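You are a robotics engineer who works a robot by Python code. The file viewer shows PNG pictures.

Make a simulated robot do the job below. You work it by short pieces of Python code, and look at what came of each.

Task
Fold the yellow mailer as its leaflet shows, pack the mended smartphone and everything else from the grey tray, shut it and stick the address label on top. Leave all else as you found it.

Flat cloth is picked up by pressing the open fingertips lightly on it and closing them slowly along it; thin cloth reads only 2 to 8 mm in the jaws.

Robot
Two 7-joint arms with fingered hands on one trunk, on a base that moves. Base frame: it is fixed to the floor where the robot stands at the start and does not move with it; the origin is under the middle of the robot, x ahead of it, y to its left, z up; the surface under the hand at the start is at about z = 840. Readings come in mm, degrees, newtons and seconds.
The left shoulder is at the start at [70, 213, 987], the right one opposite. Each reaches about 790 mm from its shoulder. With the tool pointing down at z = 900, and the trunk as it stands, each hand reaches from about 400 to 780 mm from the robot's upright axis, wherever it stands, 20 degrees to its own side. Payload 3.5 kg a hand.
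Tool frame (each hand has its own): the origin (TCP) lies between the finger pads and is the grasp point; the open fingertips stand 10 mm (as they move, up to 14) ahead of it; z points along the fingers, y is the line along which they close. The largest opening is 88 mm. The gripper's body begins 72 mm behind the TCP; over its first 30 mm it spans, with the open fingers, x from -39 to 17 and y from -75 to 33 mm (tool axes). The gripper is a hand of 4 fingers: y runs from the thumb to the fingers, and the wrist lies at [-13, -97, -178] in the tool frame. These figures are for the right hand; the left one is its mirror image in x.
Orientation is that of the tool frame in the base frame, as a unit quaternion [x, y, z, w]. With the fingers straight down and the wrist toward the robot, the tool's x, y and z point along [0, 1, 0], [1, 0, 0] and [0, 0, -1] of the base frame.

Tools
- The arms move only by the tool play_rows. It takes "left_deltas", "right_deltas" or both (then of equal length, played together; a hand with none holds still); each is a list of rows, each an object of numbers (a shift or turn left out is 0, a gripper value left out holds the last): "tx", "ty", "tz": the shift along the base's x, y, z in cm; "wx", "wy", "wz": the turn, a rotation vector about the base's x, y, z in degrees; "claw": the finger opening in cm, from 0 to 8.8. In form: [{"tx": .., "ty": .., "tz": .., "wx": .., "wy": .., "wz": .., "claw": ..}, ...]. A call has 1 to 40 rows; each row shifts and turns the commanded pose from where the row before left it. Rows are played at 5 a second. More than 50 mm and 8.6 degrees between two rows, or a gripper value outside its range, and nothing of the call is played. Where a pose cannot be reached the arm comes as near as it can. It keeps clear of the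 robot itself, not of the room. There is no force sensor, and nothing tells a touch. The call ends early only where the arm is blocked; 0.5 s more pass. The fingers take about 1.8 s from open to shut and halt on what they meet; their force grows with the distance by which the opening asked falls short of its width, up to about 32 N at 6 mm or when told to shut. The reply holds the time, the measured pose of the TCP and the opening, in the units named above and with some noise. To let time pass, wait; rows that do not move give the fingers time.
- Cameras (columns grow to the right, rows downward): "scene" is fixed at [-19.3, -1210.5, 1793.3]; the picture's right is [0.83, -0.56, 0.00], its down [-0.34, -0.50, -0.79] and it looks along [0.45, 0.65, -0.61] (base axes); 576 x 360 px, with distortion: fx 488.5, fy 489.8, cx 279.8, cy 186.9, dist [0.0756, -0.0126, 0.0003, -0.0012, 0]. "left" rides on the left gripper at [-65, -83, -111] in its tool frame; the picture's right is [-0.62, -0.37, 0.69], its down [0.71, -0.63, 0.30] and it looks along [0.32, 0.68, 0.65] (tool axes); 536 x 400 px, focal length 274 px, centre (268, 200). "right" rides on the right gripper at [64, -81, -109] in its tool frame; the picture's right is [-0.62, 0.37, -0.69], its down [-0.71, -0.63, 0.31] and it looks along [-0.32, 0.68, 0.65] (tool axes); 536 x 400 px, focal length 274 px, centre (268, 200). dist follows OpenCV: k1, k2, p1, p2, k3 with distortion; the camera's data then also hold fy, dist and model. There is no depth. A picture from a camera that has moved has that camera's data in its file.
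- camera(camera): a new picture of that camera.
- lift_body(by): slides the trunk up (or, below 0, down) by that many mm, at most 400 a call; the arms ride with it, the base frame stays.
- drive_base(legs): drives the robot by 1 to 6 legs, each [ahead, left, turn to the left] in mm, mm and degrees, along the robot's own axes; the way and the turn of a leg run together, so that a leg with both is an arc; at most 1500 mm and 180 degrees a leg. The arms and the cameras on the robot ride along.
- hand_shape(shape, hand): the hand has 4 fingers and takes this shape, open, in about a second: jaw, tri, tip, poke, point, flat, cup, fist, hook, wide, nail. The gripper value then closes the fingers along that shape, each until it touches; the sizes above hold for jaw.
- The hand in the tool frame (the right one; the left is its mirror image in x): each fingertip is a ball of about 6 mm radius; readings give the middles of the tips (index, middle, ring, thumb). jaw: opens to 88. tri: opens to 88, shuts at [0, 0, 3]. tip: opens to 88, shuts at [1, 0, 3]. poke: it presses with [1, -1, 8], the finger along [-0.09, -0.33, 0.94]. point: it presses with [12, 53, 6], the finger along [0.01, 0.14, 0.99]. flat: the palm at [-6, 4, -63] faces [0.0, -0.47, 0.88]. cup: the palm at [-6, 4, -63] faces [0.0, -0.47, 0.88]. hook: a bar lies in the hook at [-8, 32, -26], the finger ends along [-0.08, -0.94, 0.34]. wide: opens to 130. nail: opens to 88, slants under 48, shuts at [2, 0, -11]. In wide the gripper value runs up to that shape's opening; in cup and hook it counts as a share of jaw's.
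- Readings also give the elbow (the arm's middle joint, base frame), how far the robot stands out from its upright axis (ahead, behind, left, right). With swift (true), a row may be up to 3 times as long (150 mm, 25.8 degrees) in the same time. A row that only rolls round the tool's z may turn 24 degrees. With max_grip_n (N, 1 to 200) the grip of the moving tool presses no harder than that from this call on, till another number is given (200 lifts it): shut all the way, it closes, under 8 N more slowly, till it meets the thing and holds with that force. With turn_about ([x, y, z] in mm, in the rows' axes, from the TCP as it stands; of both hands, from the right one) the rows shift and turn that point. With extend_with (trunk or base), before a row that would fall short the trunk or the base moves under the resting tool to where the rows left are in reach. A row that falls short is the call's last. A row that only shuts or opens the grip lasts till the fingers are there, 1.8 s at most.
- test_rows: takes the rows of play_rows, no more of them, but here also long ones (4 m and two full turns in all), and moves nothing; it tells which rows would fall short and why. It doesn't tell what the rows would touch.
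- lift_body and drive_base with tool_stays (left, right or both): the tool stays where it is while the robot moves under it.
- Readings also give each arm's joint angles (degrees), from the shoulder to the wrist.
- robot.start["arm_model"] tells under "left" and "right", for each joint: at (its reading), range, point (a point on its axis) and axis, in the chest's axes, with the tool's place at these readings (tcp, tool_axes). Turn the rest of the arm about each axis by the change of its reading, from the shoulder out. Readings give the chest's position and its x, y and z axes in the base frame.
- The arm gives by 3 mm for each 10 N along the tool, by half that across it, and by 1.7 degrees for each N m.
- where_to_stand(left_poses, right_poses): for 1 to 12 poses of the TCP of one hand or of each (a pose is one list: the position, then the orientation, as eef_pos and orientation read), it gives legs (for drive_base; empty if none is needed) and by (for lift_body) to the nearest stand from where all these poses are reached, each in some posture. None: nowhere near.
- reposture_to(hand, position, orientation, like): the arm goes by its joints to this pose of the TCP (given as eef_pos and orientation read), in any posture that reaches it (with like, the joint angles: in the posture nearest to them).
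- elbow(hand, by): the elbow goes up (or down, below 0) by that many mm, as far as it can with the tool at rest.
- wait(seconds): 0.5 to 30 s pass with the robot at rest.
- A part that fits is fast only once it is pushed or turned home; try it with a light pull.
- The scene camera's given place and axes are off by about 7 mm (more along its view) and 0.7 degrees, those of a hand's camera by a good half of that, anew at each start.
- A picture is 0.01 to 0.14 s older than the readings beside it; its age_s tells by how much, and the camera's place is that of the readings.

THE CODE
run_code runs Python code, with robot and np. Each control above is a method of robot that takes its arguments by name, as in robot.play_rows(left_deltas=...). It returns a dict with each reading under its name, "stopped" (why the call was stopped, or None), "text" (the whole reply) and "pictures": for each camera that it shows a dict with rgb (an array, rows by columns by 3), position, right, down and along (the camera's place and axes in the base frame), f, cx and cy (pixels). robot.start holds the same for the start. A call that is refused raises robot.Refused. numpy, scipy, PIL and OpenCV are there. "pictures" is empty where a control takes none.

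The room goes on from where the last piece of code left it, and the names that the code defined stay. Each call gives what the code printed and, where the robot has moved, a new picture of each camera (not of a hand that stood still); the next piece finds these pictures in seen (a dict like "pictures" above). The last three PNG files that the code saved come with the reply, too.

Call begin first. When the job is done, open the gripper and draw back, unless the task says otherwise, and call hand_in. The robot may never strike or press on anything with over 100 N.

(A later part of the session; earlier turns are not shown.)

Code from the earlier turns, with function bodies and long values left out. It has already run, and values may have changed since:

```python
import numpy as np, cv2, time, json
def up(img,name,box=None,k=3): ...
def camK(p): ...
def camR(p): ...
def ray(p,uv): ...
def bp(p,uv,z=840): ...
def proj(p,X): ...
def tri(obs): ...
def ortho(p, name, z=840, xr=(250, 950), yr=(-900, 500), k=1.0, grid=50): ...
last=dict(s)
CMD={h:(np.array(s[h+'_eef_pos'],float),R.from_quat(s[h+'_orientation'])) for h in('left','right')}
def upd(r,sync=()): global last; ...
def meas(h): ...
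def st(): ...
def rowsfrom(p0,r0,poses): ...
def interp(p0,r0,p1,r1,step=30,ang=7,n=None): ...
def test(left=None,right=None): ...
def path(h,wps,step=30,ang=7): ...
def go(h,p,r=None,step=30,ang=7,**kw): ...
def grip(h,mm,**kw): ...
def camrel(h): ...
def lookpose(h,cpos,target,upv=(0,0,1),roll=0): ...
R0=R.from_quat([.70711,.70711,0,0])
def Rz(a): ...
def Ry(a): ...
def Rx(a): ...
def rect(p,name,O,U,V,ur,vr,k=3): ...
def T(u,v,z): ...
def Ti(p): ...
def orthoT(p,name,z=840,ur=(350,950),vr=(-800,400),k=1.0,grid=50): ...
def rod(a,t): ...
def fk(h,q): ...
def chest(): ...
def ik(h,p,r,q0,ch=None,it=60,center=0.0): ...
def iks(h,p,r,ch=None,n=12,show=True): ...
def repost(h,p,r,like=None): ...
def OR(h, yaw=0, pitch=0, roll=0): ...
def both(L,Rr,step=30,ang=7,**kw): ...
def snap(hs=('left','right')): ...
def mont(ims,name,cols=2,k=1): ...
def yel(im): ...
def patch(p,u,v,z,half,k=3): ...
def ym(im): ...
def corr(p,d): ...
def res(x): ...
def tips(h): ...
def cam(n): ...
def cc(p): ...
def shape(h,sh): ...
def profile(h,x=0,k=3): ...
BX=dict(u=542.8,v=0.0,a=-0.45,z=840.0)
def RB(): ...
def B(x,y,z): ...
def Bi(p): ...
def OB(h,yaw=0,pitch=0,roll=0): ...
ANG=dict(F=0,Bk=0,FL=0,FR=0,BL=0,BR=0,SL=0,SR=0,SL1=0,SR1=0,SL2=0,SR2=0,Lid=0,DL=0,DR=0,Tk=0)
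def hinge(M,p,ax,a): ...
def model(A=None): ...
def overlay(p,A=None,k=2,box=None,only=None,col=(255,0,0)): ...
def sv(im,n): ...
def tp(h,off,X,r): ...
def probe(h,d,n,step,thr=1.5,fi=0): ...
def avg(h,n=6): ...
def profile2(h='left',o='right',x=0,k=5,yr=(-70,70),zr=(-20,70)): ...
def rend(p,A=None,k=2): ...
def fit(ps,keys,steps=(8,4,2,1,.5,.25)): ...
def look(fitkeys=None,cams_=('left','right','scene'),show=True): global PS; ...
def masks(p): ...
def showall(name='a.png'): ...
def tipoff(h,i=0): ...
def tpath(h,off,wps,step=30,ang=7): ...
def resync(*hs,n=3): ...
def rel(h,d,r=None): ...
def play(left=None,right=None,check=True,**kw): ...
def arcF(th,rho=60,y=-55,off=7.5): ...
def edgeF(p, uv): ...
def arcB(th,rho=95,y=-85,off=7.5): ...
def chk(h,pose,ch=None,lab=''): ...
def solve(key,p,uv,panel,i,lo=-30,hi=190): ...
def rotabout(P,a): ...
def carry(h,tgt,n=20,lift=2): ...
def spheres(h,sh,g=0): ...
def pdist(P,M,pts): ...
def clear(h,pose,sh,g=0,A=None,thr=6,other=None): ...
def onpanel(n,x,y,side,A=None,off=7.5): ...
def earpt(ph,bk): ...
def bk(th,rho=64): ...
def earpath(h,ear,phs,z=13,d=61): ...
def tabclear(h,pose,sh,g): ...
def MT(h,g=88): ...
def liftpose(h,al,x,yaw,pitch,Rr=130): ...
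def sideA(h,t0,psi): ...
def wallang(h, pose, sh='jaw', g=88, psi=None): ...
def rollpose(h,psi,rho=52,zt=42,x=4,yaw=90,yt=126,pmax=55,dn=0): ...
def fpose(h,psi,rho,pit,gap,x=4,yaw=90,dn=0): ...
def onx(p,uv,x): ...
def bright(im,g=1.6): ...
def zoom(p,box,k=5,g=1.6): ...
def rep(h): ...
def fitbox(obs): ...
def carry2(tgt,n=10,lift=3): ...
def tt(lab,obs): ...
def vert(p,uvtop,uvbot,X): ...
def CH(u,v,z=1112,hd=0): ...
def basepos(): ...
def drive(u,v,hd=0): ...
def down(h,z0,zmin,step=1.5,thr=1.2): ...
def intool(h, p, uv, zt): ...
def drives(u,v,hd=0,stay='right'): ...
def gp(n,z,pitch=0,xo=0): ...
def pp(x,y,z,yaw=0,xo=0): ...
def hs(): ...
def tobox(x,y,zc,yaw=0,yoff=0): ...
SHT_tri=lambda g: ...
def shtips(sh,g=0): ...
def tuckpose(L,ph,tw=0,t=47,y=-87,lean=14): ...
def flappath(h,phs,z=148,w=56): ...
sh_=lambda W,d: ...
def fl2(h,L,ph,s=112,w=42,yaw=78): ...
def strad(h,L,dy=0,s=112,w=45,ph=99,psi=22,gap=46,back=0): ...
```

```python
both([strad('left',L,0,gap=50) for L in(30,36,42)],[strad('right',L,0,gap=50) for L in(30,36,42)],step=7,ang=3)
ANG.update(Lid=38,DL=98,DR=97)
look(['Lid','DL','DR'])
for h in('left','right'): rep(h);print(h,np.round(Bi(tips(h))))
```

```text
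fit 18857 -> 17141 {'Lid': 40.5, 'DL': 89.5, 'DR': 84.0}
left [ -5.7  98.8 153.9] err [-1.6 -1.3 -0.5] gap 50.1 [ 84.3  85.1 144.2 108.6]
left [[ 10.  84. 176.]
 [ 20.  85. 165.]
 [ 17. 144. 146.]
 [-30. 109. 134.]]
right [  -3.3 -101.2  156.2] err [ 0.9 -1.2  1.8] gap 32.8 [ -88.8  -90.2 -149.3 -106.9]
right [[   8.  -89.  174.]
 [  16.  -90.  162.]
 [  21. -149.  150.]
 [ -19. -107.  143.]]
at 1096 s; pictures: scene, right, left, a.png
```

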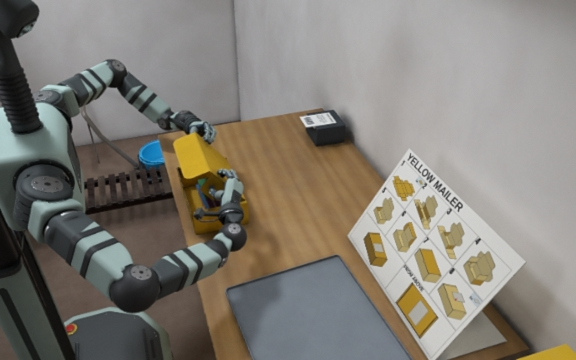

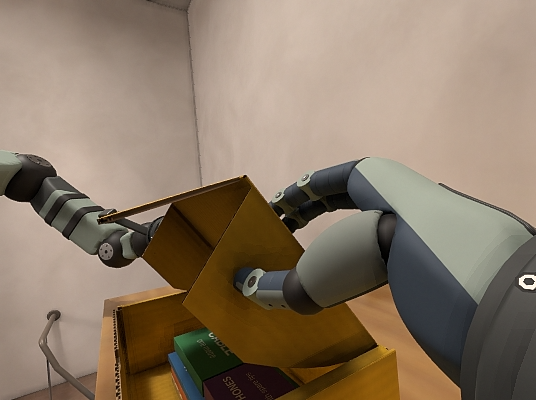

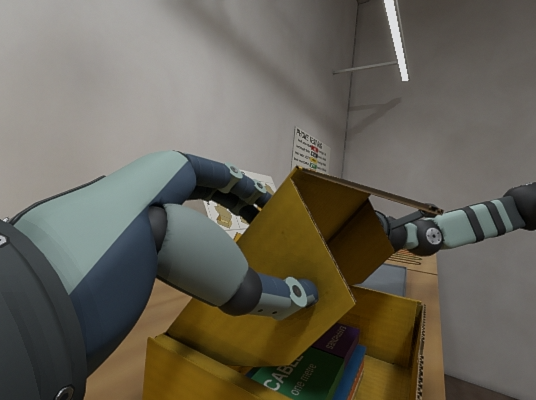

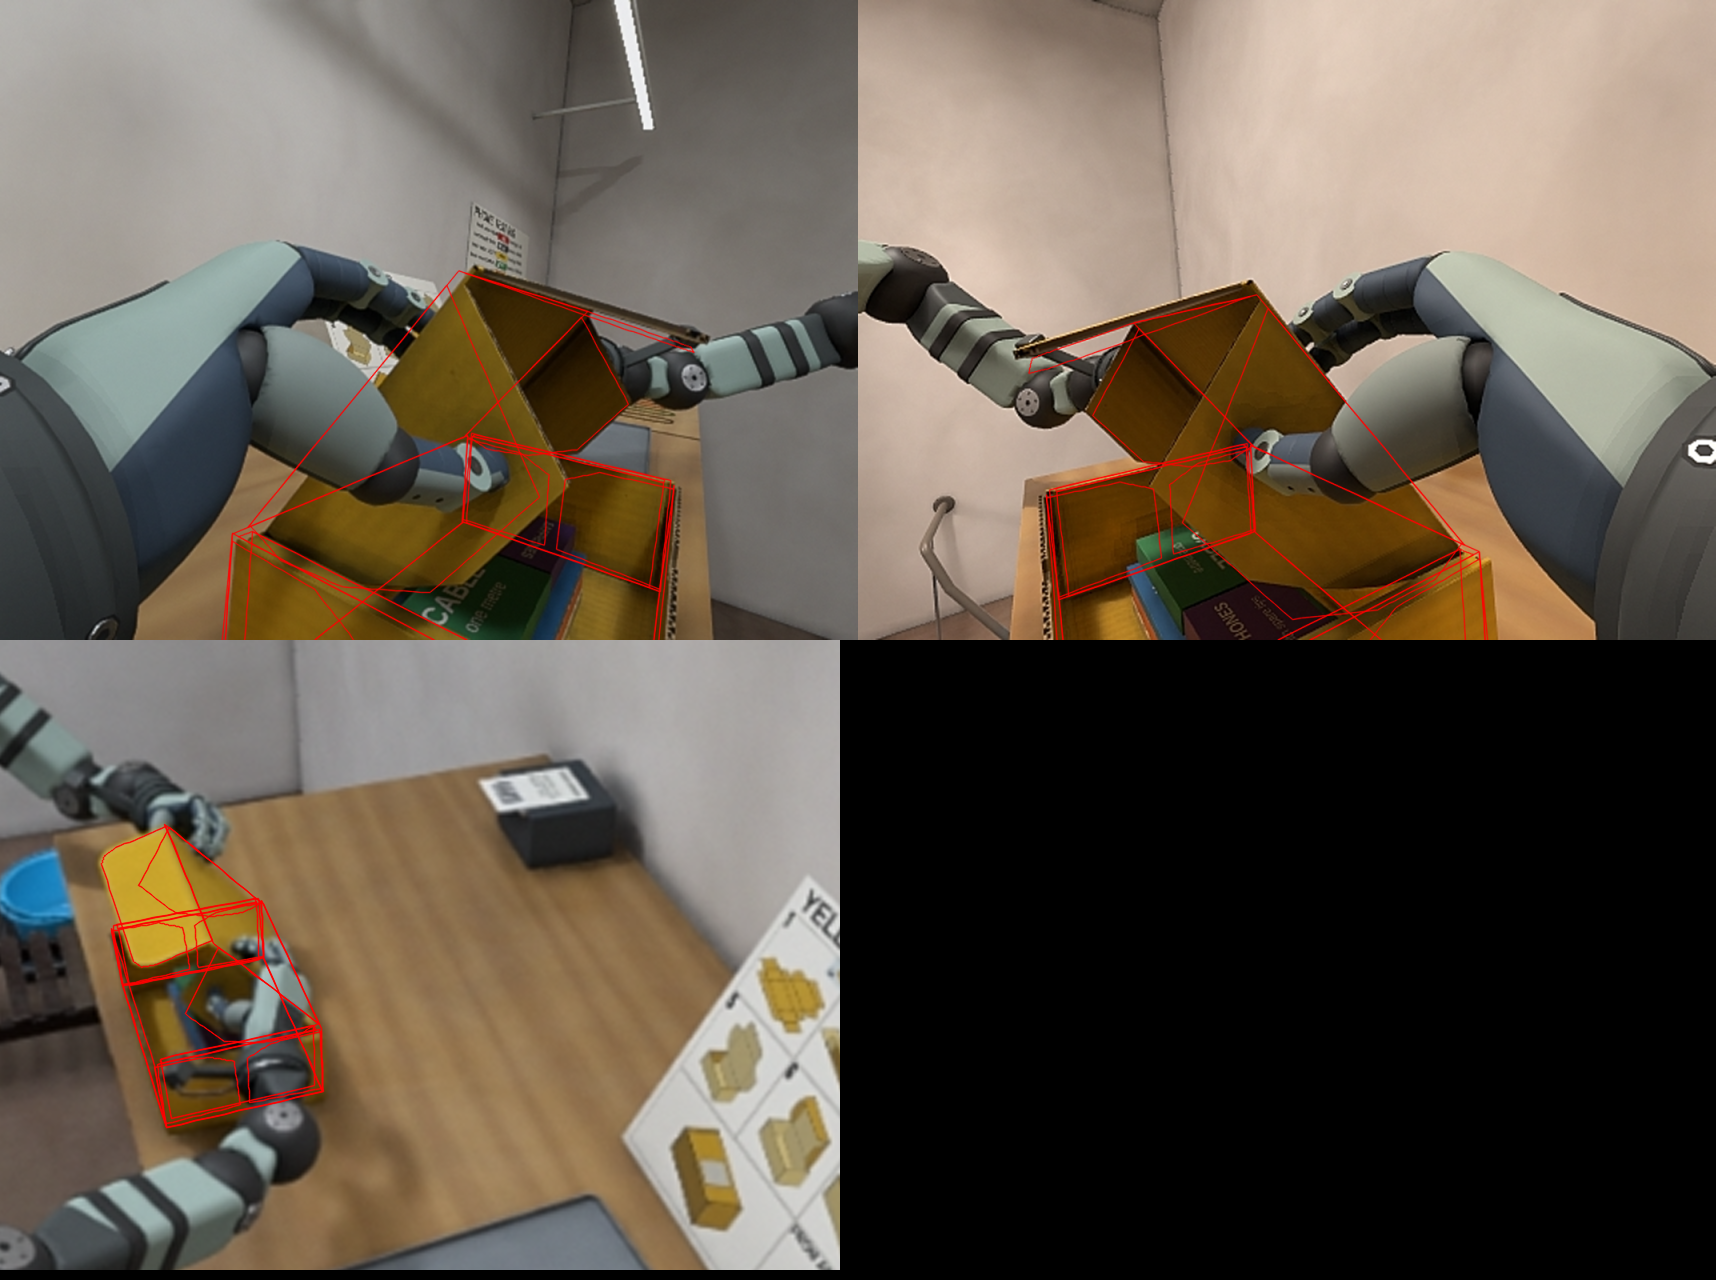

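```python
A=dict(Lid=39,DL=98,DR=104)
ims=[bright(overlay(PS['left'],A=A,k=3,box=(130,150,460,400),only=['DL','DR','SL1','SR1']),1.5),bright(overlay(PS['right'],A=A,k=3,box=(90,150,420,400),only=['DL','DR','SL1','SR1']),1.5)]
sv(np.hstack(ims),'b.png') if 'sv' in globals() else None
print(last['text'][:1500])
```

```text
time: 1096.0
left_eef_pos: [484.4, -26.5, 994.4]
left_orientation: [0.776, 0.137, -0.414, 0.456]
left_finger_gap: 50.1
left_shape: tri
left_fingertips: [[-7.2, 29.9, 3.5], [7.7, 30.4, 2.5], [20.7, -5.9, -46.6], [-0.3, -32.2, 2.4]]
left_joint angles: [93.2, 54.7, 45.9, 97.1, -51.3, -37.9, -35.3]
left_elbow: [374.2, 355.6, 1104.6]
right_eef_pos: [435.0, -220.3, 996.7]
right_orientation: [0.334, 0.715, 0.547, -0.279]
right_finger_gap: 32.8
right_shape: tri
right_fingertips: [[6.8, 23.3, 3.9], [-7.5, 21.4, 3.3], [-20.8, -4.8, -49.8], [0.1, -21.3, 2.5]]
right_joint angles: [67.1, 61.6, 89.1, 100.7, -18.8, -42.4, -50.1]
right_elbow: [107.5, -505.1, 1047.5]
left joints allow a turn about the tool's z of: [40.0, -200.0]
right joints allow a turn about the tool's z of: [190.0, -50.0]
trunk travel left (down, up): [-678.0, 162.0]
robot x, y, heading: [5.2, -5.7, -15.1]
stands out: [531.0, 265.0, 518.0, 524.0]
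chest position: [11.8, -6.6, 1116.0]
chest axes: [[0.9665, -0.2565, -0.0017], [0.2565, 0.9665, 0.0001], [0.0016, -0.0005, 1.0]]
at 1096 s; pictures: b.png
```

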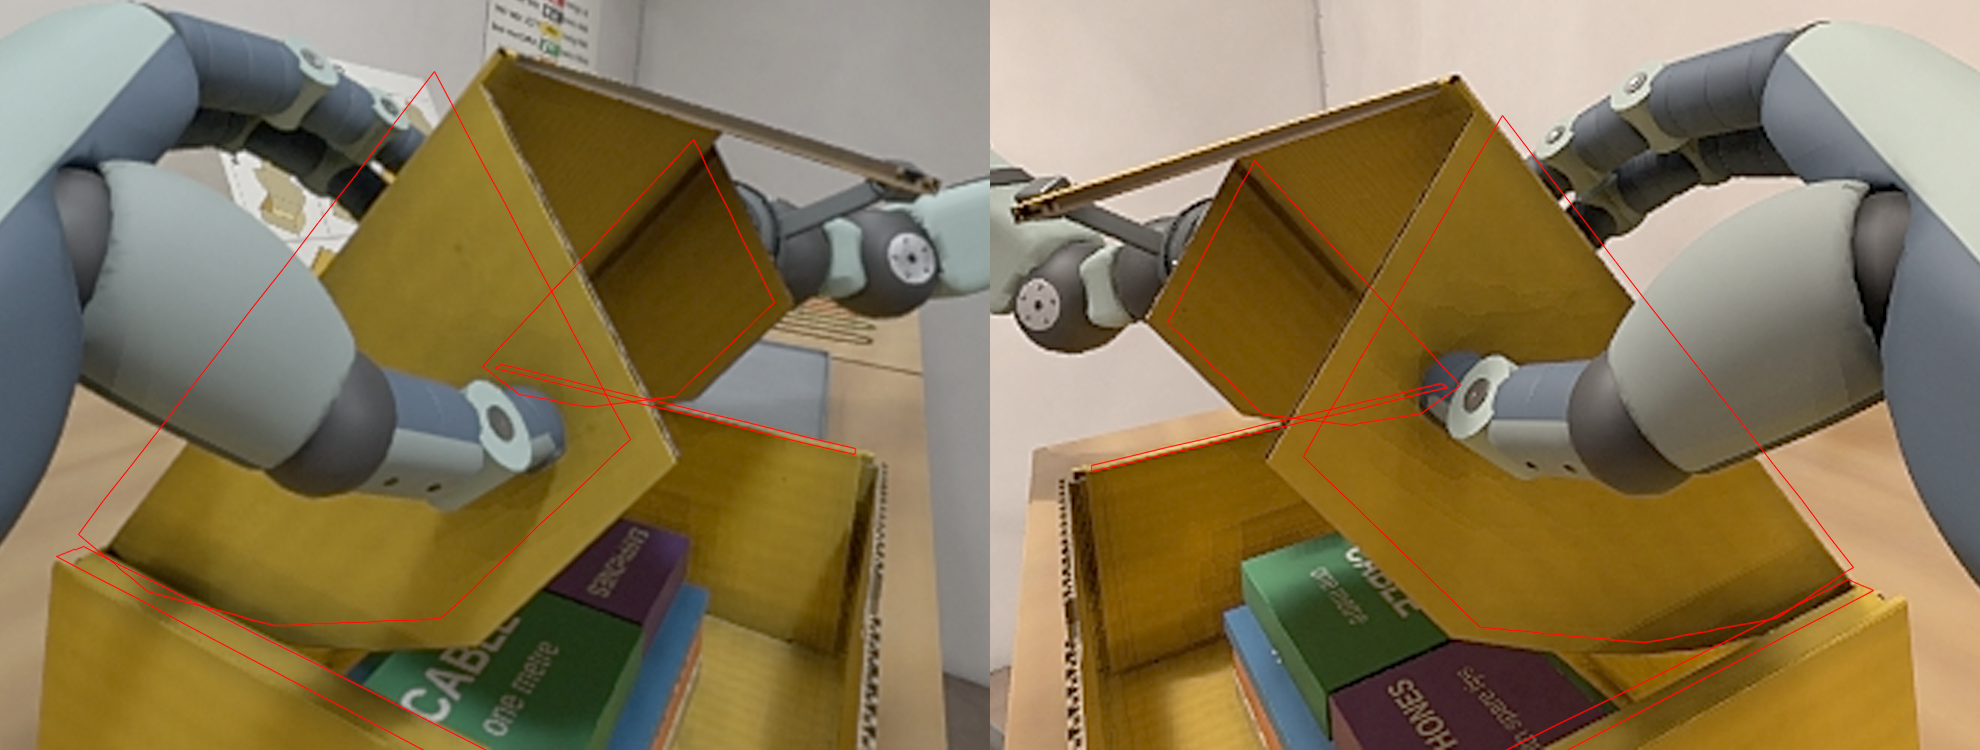

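```python
both([strad('left',L,0,gap=50) for L in(48,55)],[strad('right',L,0,gap=50) for L in(48,55)],step=6,ang=3)
ANG.update(Lid=53,DL=95,DR=95)
look(show=False);fit([PS['scene']],['Lid','Tk','u'])
showall()
for h in('left','right'): rep(h);print(h,np.round(Bi(tips(h))))
```

```text
fit 6865 -> 6496 {'Lid': 55.0, 'Tk': 65.0, 'u': 476.5}
left [-15.7 100.4 133.6] err [-0.7  0.4  0. ] gap 49.9 [ 86.3  86.6 145.8 109.1]
left [[ -5.  86. 160.]
 [  7.  87. 151.]
 [  8. 146. 131.]
 [-34. 109. 111.]]
right [ -14.6 -100.6  134.7] err [ 0.5 -0.6  1.1] gap 33.4 [ -88.1  -88.8 -146.6 -107.4]
right [[  -8.  -88.  155.]
 [   2.  -89.  146.]
 [   9. -147.  132.]
 [ -29. -107.  117.]]
at 1098 s; pictures: scene, right, left, a.png
```

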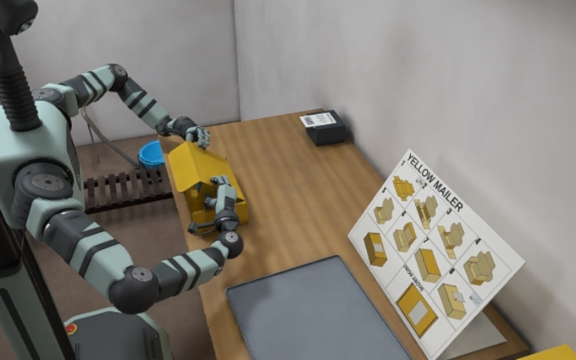

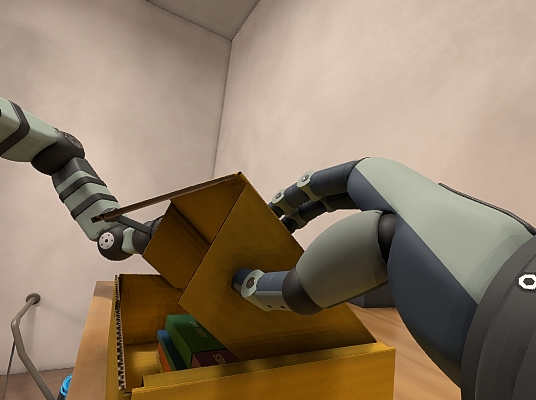

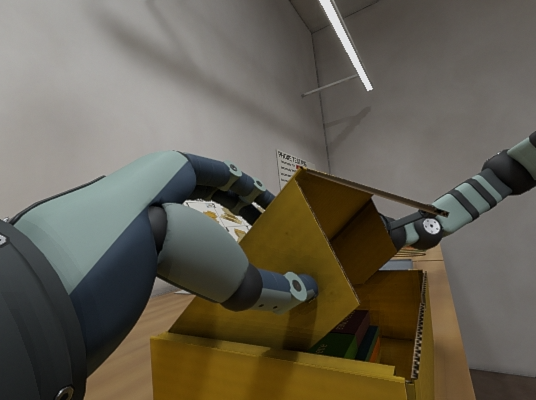

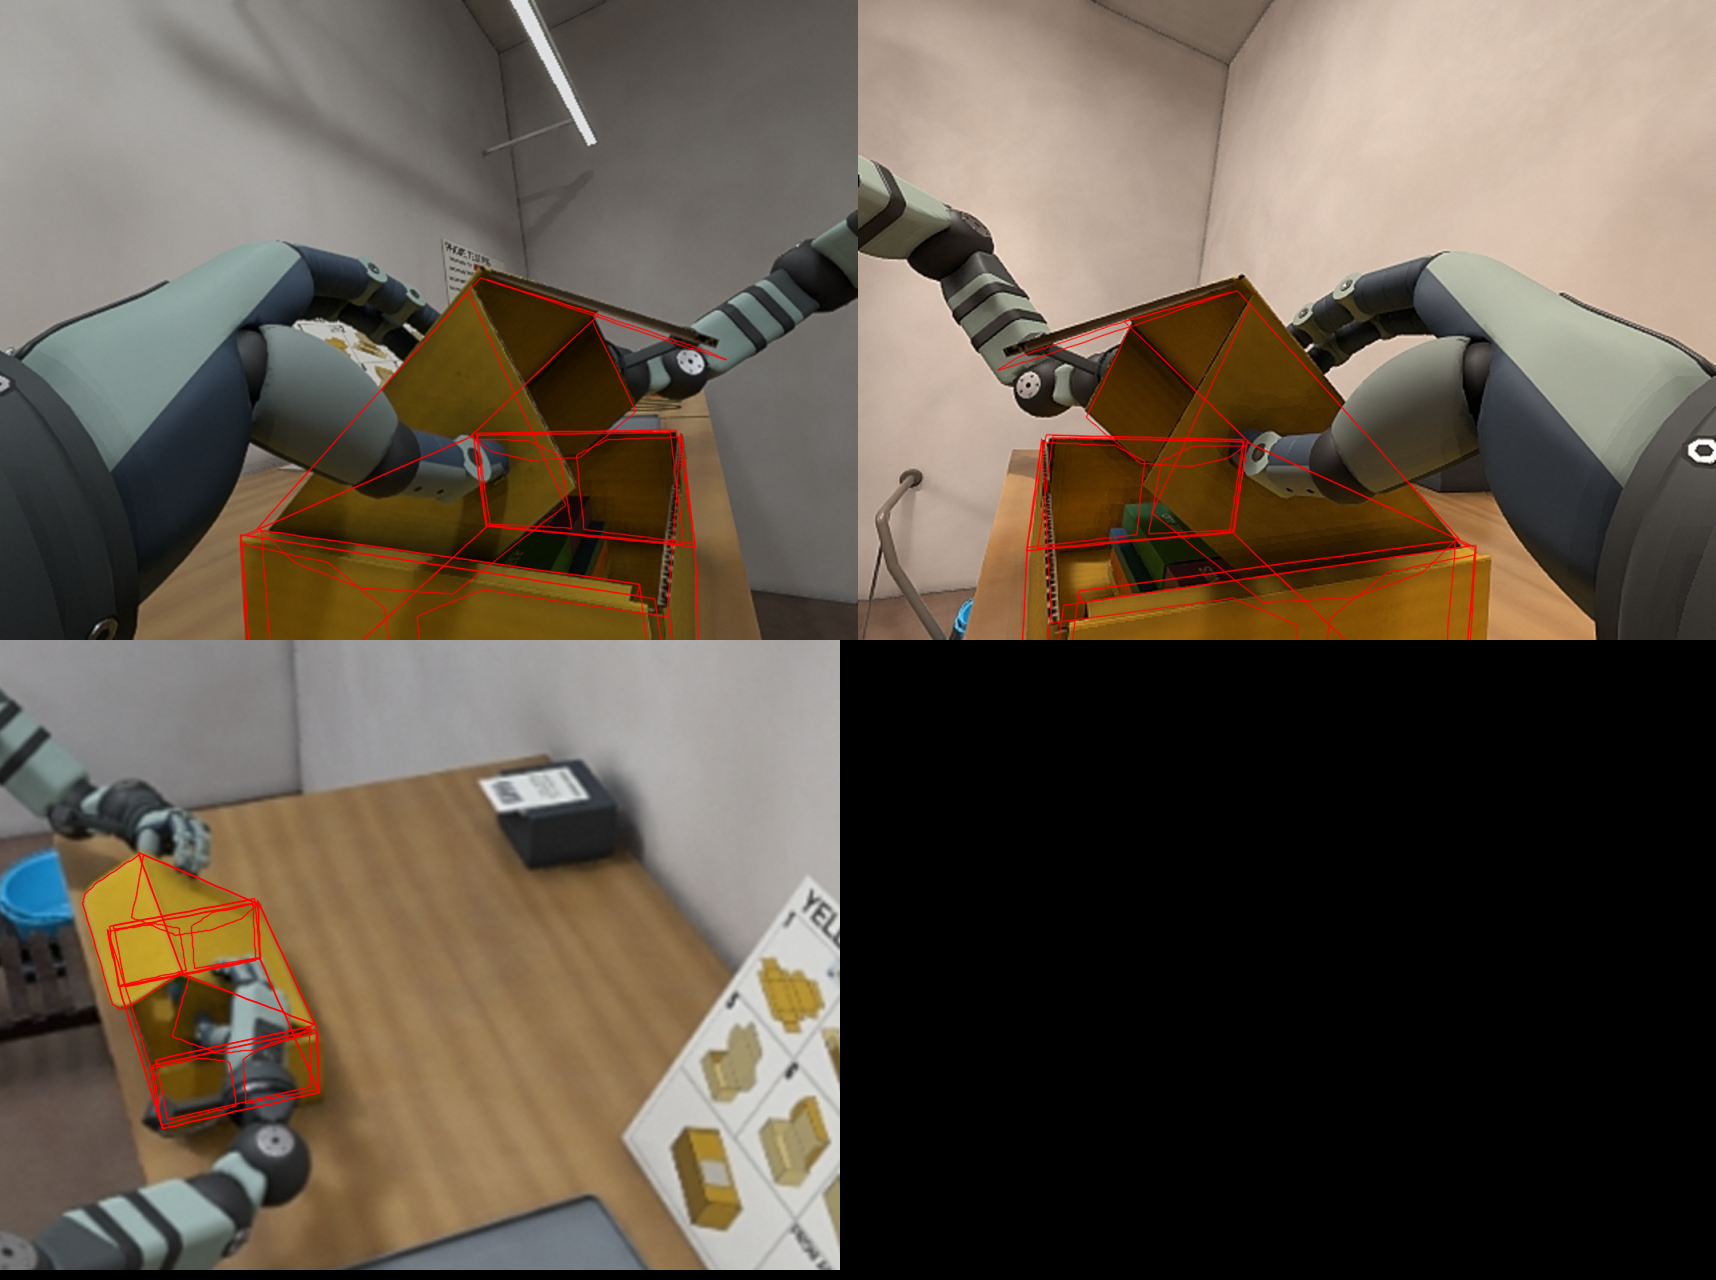

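```python
BX['u']=479.0; ANG.update(Lid=53.5,Tk=66,DL=92,DR=92)
from scipy.optimize import brentq
def tks(L,Tk,t=46,y=10,yaw=0,sh='jaw',g=88,lift=0):
    A={'Lid':L,'Tk':Tk};X=onpanel('Tk',302.3+t,y,-1,A,off=7.5)
    M=model(A)['Lid'][0];n=-M[:3,2];o=(M@[200,0,2,1])[:3]
    tp_=np.array(shtips(sh,g),float)
    def pose(th):
        r=RB()*Ry(-th)*Rz(yaw)*R0;return tp('right',tp_[3],X,r)
    def f(th):
        p,r=pose(th);return ((Bi(p+r.apply(tp_[:3]))-o)@n).min()-7.5-lift
    th=brentq(f,-45,80);return pose(th)
def lstop(y=50,z=45,yaw=93,pitch=20,dx=0):
    r=OB('left',yaw,pitch);tp_=np.array(shtips('jaw',88),float)*[-1,1,1]
    W=RB().inv().apply(r.apply(tp_));xs=W[:,0]-(77.2+1.5+6+(z+W[:,2])*0.035)
    return (B(-xs.min()+dx,y,z),r),np.round(xs-xs.min(),1),np.round(W+[0,y,z])
print(shtips('jaw',88))
for yaw,pitch in((93,20),(93,30),(85,25)):
    ps,xs,W=lstop(40,42,yaw,pitch);print(yaw,pitch,xs,W.tolist(),clear('left',ps,'jaw',88));chk('left',ps)
for yaw in(0,20):
  for L,Tk in((53,66),(54,85),(56,103),(64,103),(70,103)):
    ps=tks(L,Tk,yaw=yaw);tp_=np.array(shtips('jaw',88),float)
    print(yaw,L,Tk,np.round(Bi(ps[0]+ps[1].apply(tp_[[0,3]]))).tolist(),clear('right',ps,'jaw',88,A={'Lid':L,'Tk':Tk},other=('left',lstop(40,42,93,25)[0],'jaw',88)),clear('right',ps,'jaw',88,thr=-20,other=('left',CMD['left'],'tri',50)));chk('right',ps)
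```

```text
[[5, 50.0, 3], [-9, 50.0, 3], [-23, 50.0, 0], [0, -50.0, 2]]
93 20 [ 0.  14.  27.9 11.1] [[-8.0, -8.0, 56.0], [6.0, -8.0, 56.0], [21.0, -8.0, 59.0], [2.0, 86.0, 23.0]] {'Bk:f0': -1, 'Bk:tip0': 1, 'Bk:th': 2, 'Lid:f0': 0, 'Lid:th': 2}
 left [([103, 17, 26, 61, -41, -47, -71], 40, [366, 283, 1155])]
93 30 [ 0.  14.  27.9 11.3] [[-7.0, -4.0, 64.0], [7.0, -5.0, 64.0], [21.0, -4.0, 67.0], [2.0, 82.0, 15.0]] {'Bk:f0': 0, 'Bk:tip0': 1, 'Bk:th': 1, 'Lid:f0': 0, 'Lid:th': 1, 'DL:th': 6}
 left [([94, 22, 37, 57, -43, -52, -73], 41, [362, 305, 1114])]
85 25 [ 1.5 15.5 29.2  0. ] [[-1.0, -7.0, 60.0], [13.0, -6.0, 60.0], [27.0, -3.0, 63.0], [-4.0, 84.0, 19.0]] {'Bk:f0': 0, 'Bk:tip0': 2, 'Bk:th': -10, 'Bk:tip3': 0, 'Lid:f0': 0, 'Lid:th': -10, 'DL:th': 1, 'SL1:th': 5, 'SL2:th': 5}
 left [([105, 21, 25, 72, -40, -36, -73], 44, [358, 304, 1165])]
0 53 66 [[18.0, 15.0, 138.0], [-80.0, 10.0, 158.0]] {'Lid:tip0': 1, 'Lid:tip1': 1, 'Lid:tip2': 3, 'Tk:tip3': 0} {}
 right [([139, 2, 62, 108, 57, -14, 15], 25, [286, -201, 1334])]
0 54 85 [[26.0, 15.0, 131.0], [-74.0, 10.0, 142.0]] {'Lid:tip0': 1, 'Lid:tip1': 1, 'Lid:tip2': 3, 'Tk:th': 4, 'Tk:tip3': 0} {}
 right [([138, 1, 62, 111, 59, -6, 18], 24, [291, -196, 1329])]
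0 56 103 [[35.0, 15.0, 121.0], [-65.0, 10.0, 127.0]] {'Lid:tip0': 1, 'Lid:tip1': 1, 'Lid:tip2': 3, 'Lid:th': 2, 'Tk:th': 0, 'Tk:tip3': 0} {}
 right [([136, 0, 61, 112, 59, -1, 19], 23, [298, -191, 1321])]
0 64 103 [[29.0, 15.0, 114.0], [-70.0, 10.0, 106.0]] {'Lid:tip0': 1, 'Lid:tip1': 1, 'Lid:tip2': 3, 'Lid:th': 2, 'Tk:th': 0, 'Tk:tip3': 0} {}
 right [([140, -7, 56, 119, 55, 9, 30], 16, [280, -159, 1332])]
0 70 103 [[26.0, 15.0, 109.0], [-72.0, 10.0, 90.0]] {'Lid:tip0': 0, 'Lid:tip1': 0, 'Lid:tip2': 3, 'Lid:th': 2, 'Tk:th': 0, 'Tk:tip3': 0} {}
 right [([135, -8, 60, 122, 66, 18, 37], 15, [297, -149, 1312])]
20 53 66 [[11.0, 49.0, 144.0], [-80.0, 10.0, 158.0]] {'Lid:tip0': 0, 'Lid:tip1': 3, 'Tk:tip3': 0} {}
 right [([144, 5, 55, 113, 39, -10, 1], 26, [271, -216, 1347])]
20 54 85 [[18.0, 49.0, 136.0], [-74.0, 10.0, 142.0]] {'Lid:tip0': 0, 'Lid:tip1': 3, 'Tk:th': 4, 'Tk:tip3': 0} {}
 right [([134, 8, 65, 115, 53, 2, -2], 29, [304, -233, 1315])]
20 56 103 [[27.0, 49.0, 126.0], [-65.0, 10.0, 127.0]] {'Lid:tip0': 0, 'Lid:tip1': 3, 'Lid:th': 5, 'Tk:th': 1, 'Tk:tip3': 0} {}
 right [([132, 7, 64, 115, 53, 8, -2], 29, [311, -228, 1307])]
20 64 103 [[21.0, 49.0, 118.0], [-70.0, 10.0, 106.0]] {'Lid:tip0': 1, 'Lid:tip1': 3, 'Lid:th': 5, 'Tk:th': 1, 'Tk:tip3': 0} {}
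 right [([133, 3, 62, 122, 55, 20, 6], 22, [309, -206, 1309])]
20 70 103 [[17.0, 49.0, 112.0], [-72.0, 10.0, 90.0]] {'Lid:tip0': 1, 'Lid:tip1': 3, 'Lid:th': 5, 'Tk:th': 1, 'Tk:tip3': 0} {}
 right [([131, -1, 62, 125, 60, 29, 14], 19, [314, -185, 1301])]
at 1098 s; pictures: none, as the robot has not moved
```

```python
def lstop(y=50,z=45,yaw=93,pitch=20,roll=0,dx=0):
    r=OB('left',yaw,pitch,roll);tp_=np.array(shtips('jaw',88),float)*[-1,1,1]
    W=RB().inv().apply(r.apply(tp_));xs=W[:,0]-(77.2+1.5+6+(z+W[:,2])*0.035)
    return (B(-xs.min()+dx,y,z),r),np.round(xs-xs.min(),1),np.round(W+[0,y,z])
for yaw,pitch,roll in((88,20,15),(88,20,-15),(92,20,15),(92,20,-15),(84,20,-20),(84,20,20)):
    ps,xs,W=lstop(35,42,yaw,pitch,roll);print(yaw,pitch,roll,xs,W[[0,3]].tolist(),clear('left',ps,'jaw',88));chk('left',ps)
for yaw in(30,38):
  for L,Tk in((53,66),(56,103),(70,103)):
    ps=tks(L,Tk,yaw=yaw,y=-5);tp_=np.array(shtips('jaw',88),float)
    print(yaw,L,Tk,np.round(Bi(ps[0]+ps[1].apply(tp_[[0,3]]))).tolist(),clear('right',ps,'jaw',88,A={'Lid':L,'Tk':Tk},other=('left',lstop(35,42,88,20,15)[0],'jaw',88)),clear('right',ps,'jaw',88,thr=-20,other=('left',CMD['left'],'tri',50)));chk('right',ps)
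```

```text
88 20 15 [ 0.  13.7 28.   3. ] [[-4.0, -13.0, 58.0], [-2.0, 81.0, 23.0]] {'Bk:f0': 2, 'Bk:tip0': 1, 'Bk:th': 4, 'Bk:tip3': 3, 'Lid:f0': 4}
 left [([93, 16, 41, 47, -34, -65, -62], 39, [370, 274, 1111])]
88 20 -15 [ 0.  13.4 25.8  2.4] [[-2.0, -14.0, 55.0], [-1.0, 81.0, 23.0]] {'Bk:f0': -7, 'Bk:tip0': 1, 'Bk:f1': 5, 'Bk:th': -9, 'Bk:tip3': 2, 'Lid:palm': 3, 'Lid:f0': -8, 'Lid:f1': 5, 'Lid:th': -13, 'DL:palm': 5}
 left [([109, 28, 35, 89, -18, -21, -98], 51, [342, 332, 1186])]
92 20 15 [ 0.  13.6 27.9  9.6] [[-7.0, -12.0, 58.0], [1.0, 81.0, 23.0]] {'Bk:f0': 2, 'Bk:tip0': 1, 'Lid:f0': 5}
 left [([90, 14, 47, 41, -26, -73, -69], 37, [372, 261, 1098])]
92 20 -15 [ 0.  13.4 26.   9. ] [[-6.0, -13.0, 55.0], [2.0, 81.0, 23.0]] {'Bk:f0': -8, 'Bk:tip0': 1, 'Bk:th': -11, 'Lid:palm': 5, 'Lid:f0': -8, 'Lid:th': -12}
 left [([112, 18, 19, 82, -38, -23, -87], 41, [354, 291, 1199])]
84 20 -20 [ 4.5 17.2 28.8  0. ] [[1.0, -14.0, 55.0], [-4.0, 81.0, 23.0]] {'Bk:f0': -8, 'Bk:tip0': 5, 'Bk:th': -7, 'Bk:tip3': 0, 'Lid:palm': -6, 'Lid:wrist': 1, 'Lid:f0': -7, 'Lid:th': -16, 'DL:palm': -6, 'DL:wrist': 1, 'SL:cam': 3, 'SL1:cam': 3}
 left [([110, 30, 36, 95, -16, -10, -102], 49, [337, 343, 1188])]
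84 20 20 [ 3.6 17.  31.2  0. ] [[-1.0, -13.0, 58.0], [-6.0, 81.0, 23.0]] {'Bk:f0': 6, 'Bk:tip0': 4, 'Bk:th': 2, 'Bk:tip3': 0}
 left [([91, 16, 44, 45, -31, -68, -60], 39, [370, 273, 1102])]
30 53 66 [[4.0, 49.0, 150.0], [-80.0, -5.0, 158.0]] {'Lid:tip0': 0, 'Lid:tip1': 4, 'Tk:tip3': 0} {}
 right [([142, 11, 57, 117, 38, -5, -11], 27, [277, -249, 1340])]
30 56 103 [[19.0, 49.0, 132.0], [-65.0, -5.0, 127.0]] {'Lid:tip0': 0, 'Lid:tip1': 5, 'Tk:th': 2, 'Tk:tip3': 0} {}
 right [([139, 8, 55, 121, 39, 11, -10], 23, [288, -236, 1331])]
30 70 103 [[8.0, 49.0, 116.0], [-72.0, -5.0, 90.0]] {'Lid:tip0': 1, 'Lid:tip1': 5, 'Tk:th': 2, 'Tk:tip3': 0} {}
 right [([129, 4, 62, 130, 57, 37, 1], 14, [320, -212, 1296])]
38 53 66 [[-4.0, 61.0, 156.0], [-80.0, -5.0, 158.0]] {'Lid:tip0': 0, 'Lid:tip1': 6, 'Tk:tip3': 0} {'other:tip0/tip0': 14}
 right [([140, 14, 59, 119, 37, 0, -19], 25, [281, -263, 1334])]
38 56 103 [[10.0, 61.0, 139.0], [-65.0, -5.0, 127.0]] {'Lid:f0': 6, 'Lid:tip0': 0, 'Tk:th': 3, 'Tk:tip3': 0} {'other:f0/tip1': 14}
 right [([136, 12, 59, 124, 40, 18, -19], 20, [297, -251, 1321])]
38 70 103 [[-3.0, 61.0, 120.0], [-72.0, -5.0, 90.0]] {'Lid:f0': 6, 'Lid:tip0': 0, 'Tk:th': 3, 'Tk:tip3': 0} {'other:f0/tip0': 19}
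 right [([128, 5, 62, 132, 56, 44, -7], 12, [324, -214, 1290])]
at 1098 s; pictures: none, as the robot has not moved
```

```python
play(right=[(CMD['right'][0]+RB().apply([0,-4,0]),CMD['right'][1],58)]+[(CMD['right'][0]+RB().apply([0,-4,0]),CMD['right'][1])]*3)
go('right',*rel('right',[0,-100,15]),step=12)
shape('right','jaw')
p,r=tks(53,66,yaw=25,y=-5)
go('right',B(-20,-200,230),CMD['right'][1])
mid=(B(-35,-150,250),r)
print(test(right=path('right',[mid,(p+[0,0,60],r)])))
look();st()
```

```text
right jaw [[5.1, 50.1, 2.8], [-9.3, 50.4, 3.8], [-23.3, 42.7, 0.5], [-0.6, -50.0, 0.8]] 80.2
every row is in reach
right fingertips at the last pose, as now bent (base frame): [[481.0, -85.0, 1049.0], [484.0, -99.0, 1046.0], [488.0, -112.0, 1049.0], [385.0, -107.0, 1060.0]]
left [471.6 -21.2 974.3] err [-0.3  0.6  0.2] 0.2 gap 25.9 tri q [87.0, 54.2, 48.0, 95.4, -55.1, -41.7, -49.0] elb [371.4, 351.2, 1091.6]
right [ 391.8 -309.7 1071. ] err [-0.1  1.3  0.5] 0.3 gap 82.9 jaw q [71.8, 74.8, 92.7, 99.4, -24.7, -57.3, -47.0] elb [48.0, -524.8, 1087.4]
t 1103.5 base [5.2, -5.6, -15.1] chest [11.3, -7.8, 1120.6]
at 1103 s; pictures: scene, right, left, a.png
```

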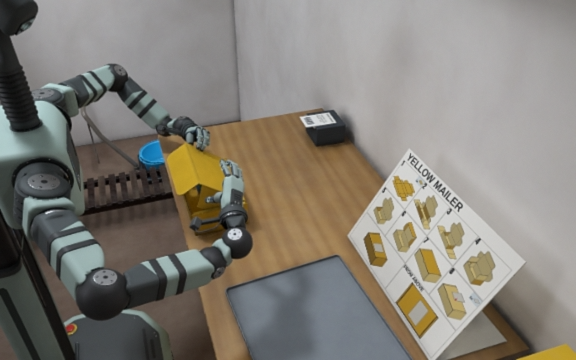

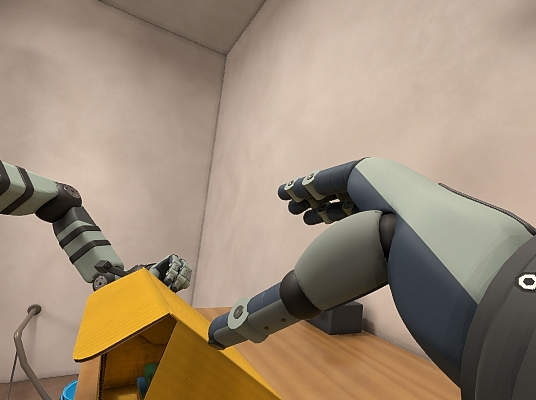

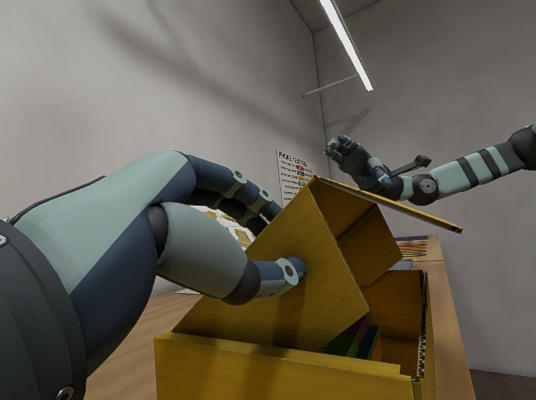

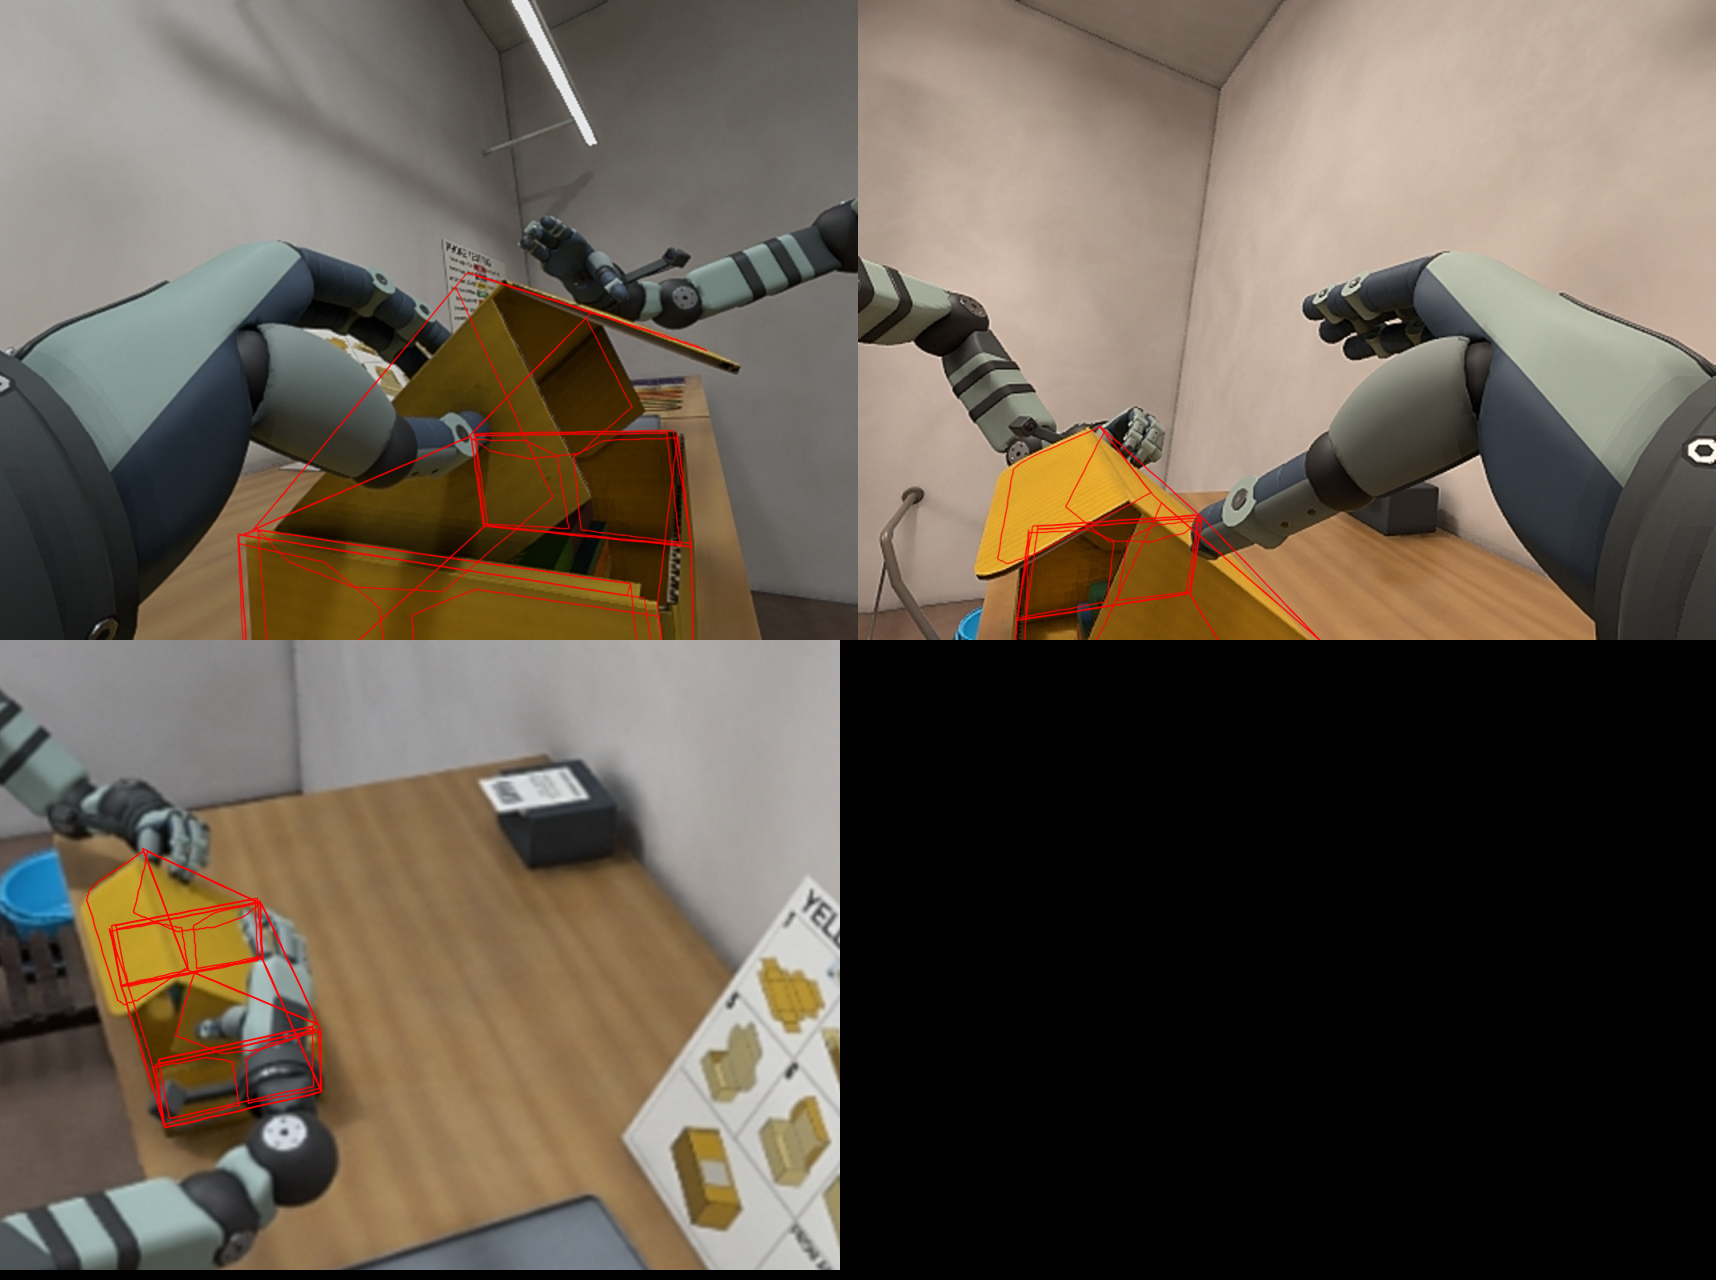

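```python
play(right=path('right',[mid,(p+[0,0,70],r)],step=25,ang=7))
look(show=False);fit(list(PS.values()),['u','v','a','Lid','Tk']);showall();st()
```

```text
fit 16807 -> 11038 {'u': 474.5, 'v': -3.0, 'a': 0.7, 'Lid': 55.5, 'Tk': 64.0}
left [471.2 -20.7 973.1] err [-0.7  1.1 -1. ] 0.2 gap 27.0 tri q [87.1, 54.2, 47.9, 95.5, -55.1, -41.6, -49.1] elb [371.4, 351.2, 1091.6]
right [ 436.2  -98.1 1065.9] err [2.4 0.4 0.8] 0.4 gap 82.9 jaw q [133.5, 16.8, 80.1, 107.9, 65.3, -12.3, -16.5] elb [214.6, -342.1, 1316.9]
t 1108.4 base [5.2, -5.7, -15.1] chest [12.5, -7.2, 1121.7]
at 1108 s; pictures: scene, right, a.png
```

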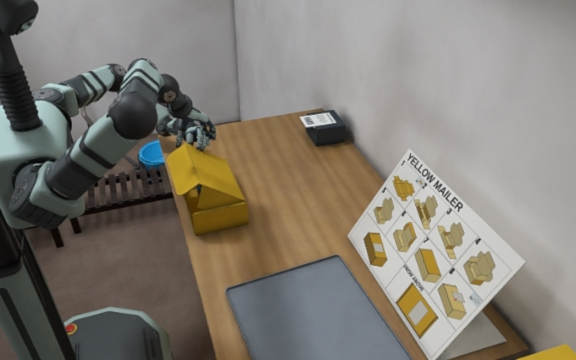

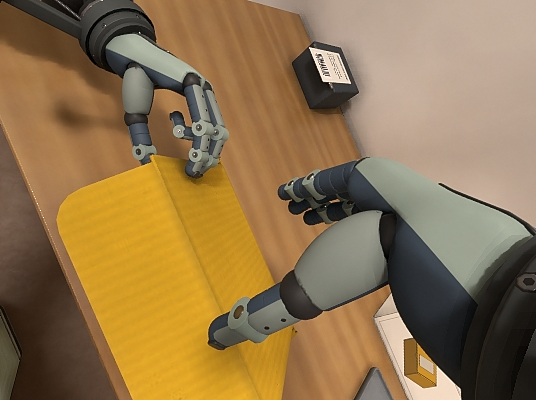

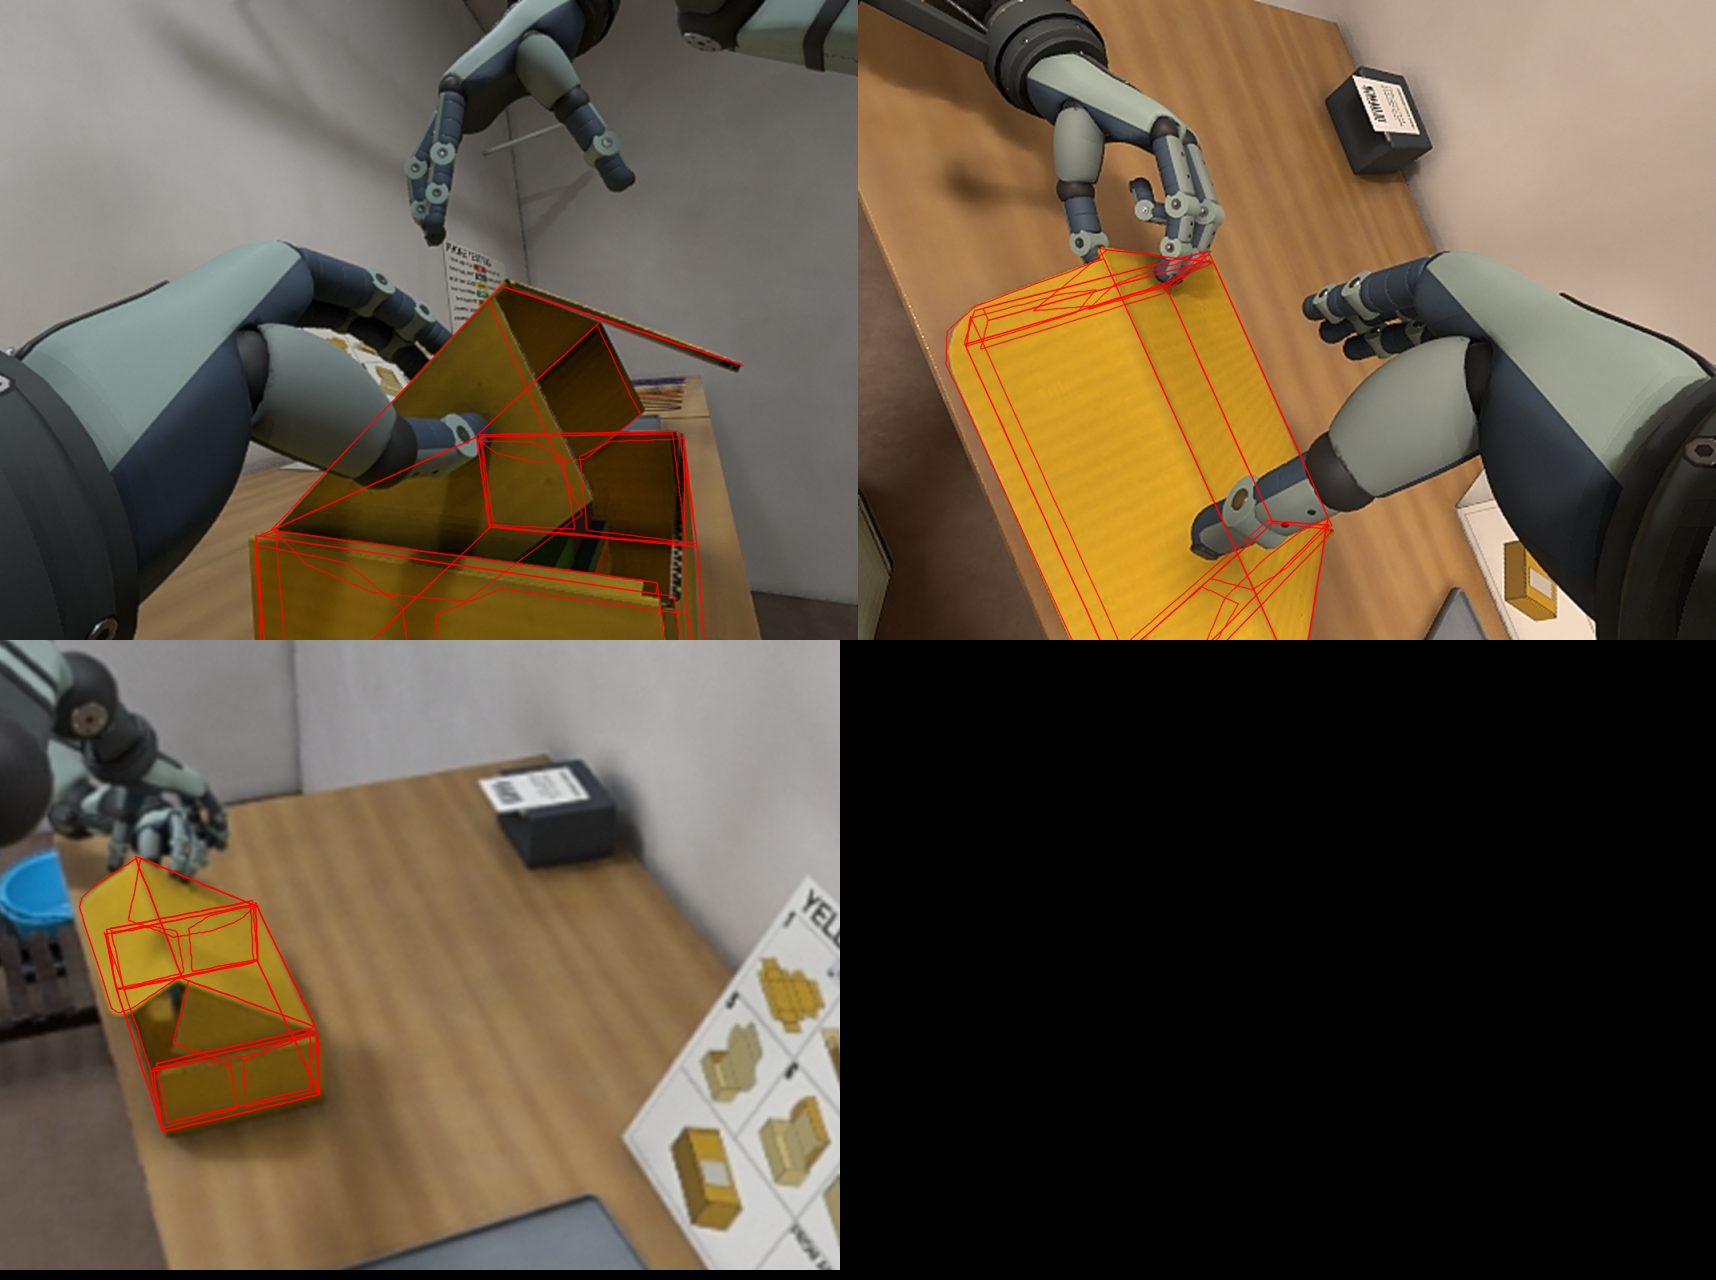

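```python
BX.update(u=475.5,v=-2.5,a=0.5)
p,r=tks(55,62,yaw=25,y=-8)
print(clear('right',(p,r),'jaw',88,other=('left',CMD['left'],'tri',27)))
play(right=path('right',[(p+[0,0,20],r)],step=15)+interp(p+[0,0,20],r,p,r,5,5))
play(left=[(CMD['left'][0]+RB().apply([0,4,0]),CMD['left'][1],58)]+[(CMD['left'][0]+RB().apply([0,4,0]),CMD['left'][1])]*3)
go('left',*rel('left',[5,90,15]),step=12)
shape('left','jaw')
look(show=False);fit(list(PS.values()),['u','v','a','Lid','Tk']);showall();st()
```

```text
{'Lid:tip0': 1, 'Lid:tip1': 4, 'Tk:tip3': 3}
left jaw [[-5.2, 49.0, 2.0], [8.9, 48.8, 3.4], [22.7, 46.6, 1.3], [-0.1, -50.3, 1.5]] 78.9
fit 12373 -> 10904 {'u': 476.2, 'v': -1.5, 'a': 0.5, 'Lid': 53.5, 'Tk': 64.0}
left [498.5  68.2 988.9] err [-1.8  0.3 -0.2] 0.2 gap 78.9 jaw q [83.3, 62.4, 54.0, 85.0, -63.5, -55.4, -34.0] elb [345.6, 383.8, 1083.3]
right [ 425.9 -103.9  995.6] err [ 0.9 -0.7  2.6] 0.3 gap 78.9 jaw q [126.2, 18.1, 76.4, 117.0, 62.0, 0.1, -12.3] elb [233.8, -354.0, 1284.9]
t 1115.6 base [5.2, -5.7, -15.1] chest [12.2, -7.3, 1121.4]
at 1116 s; pictures: scene, right, left, a.png
```

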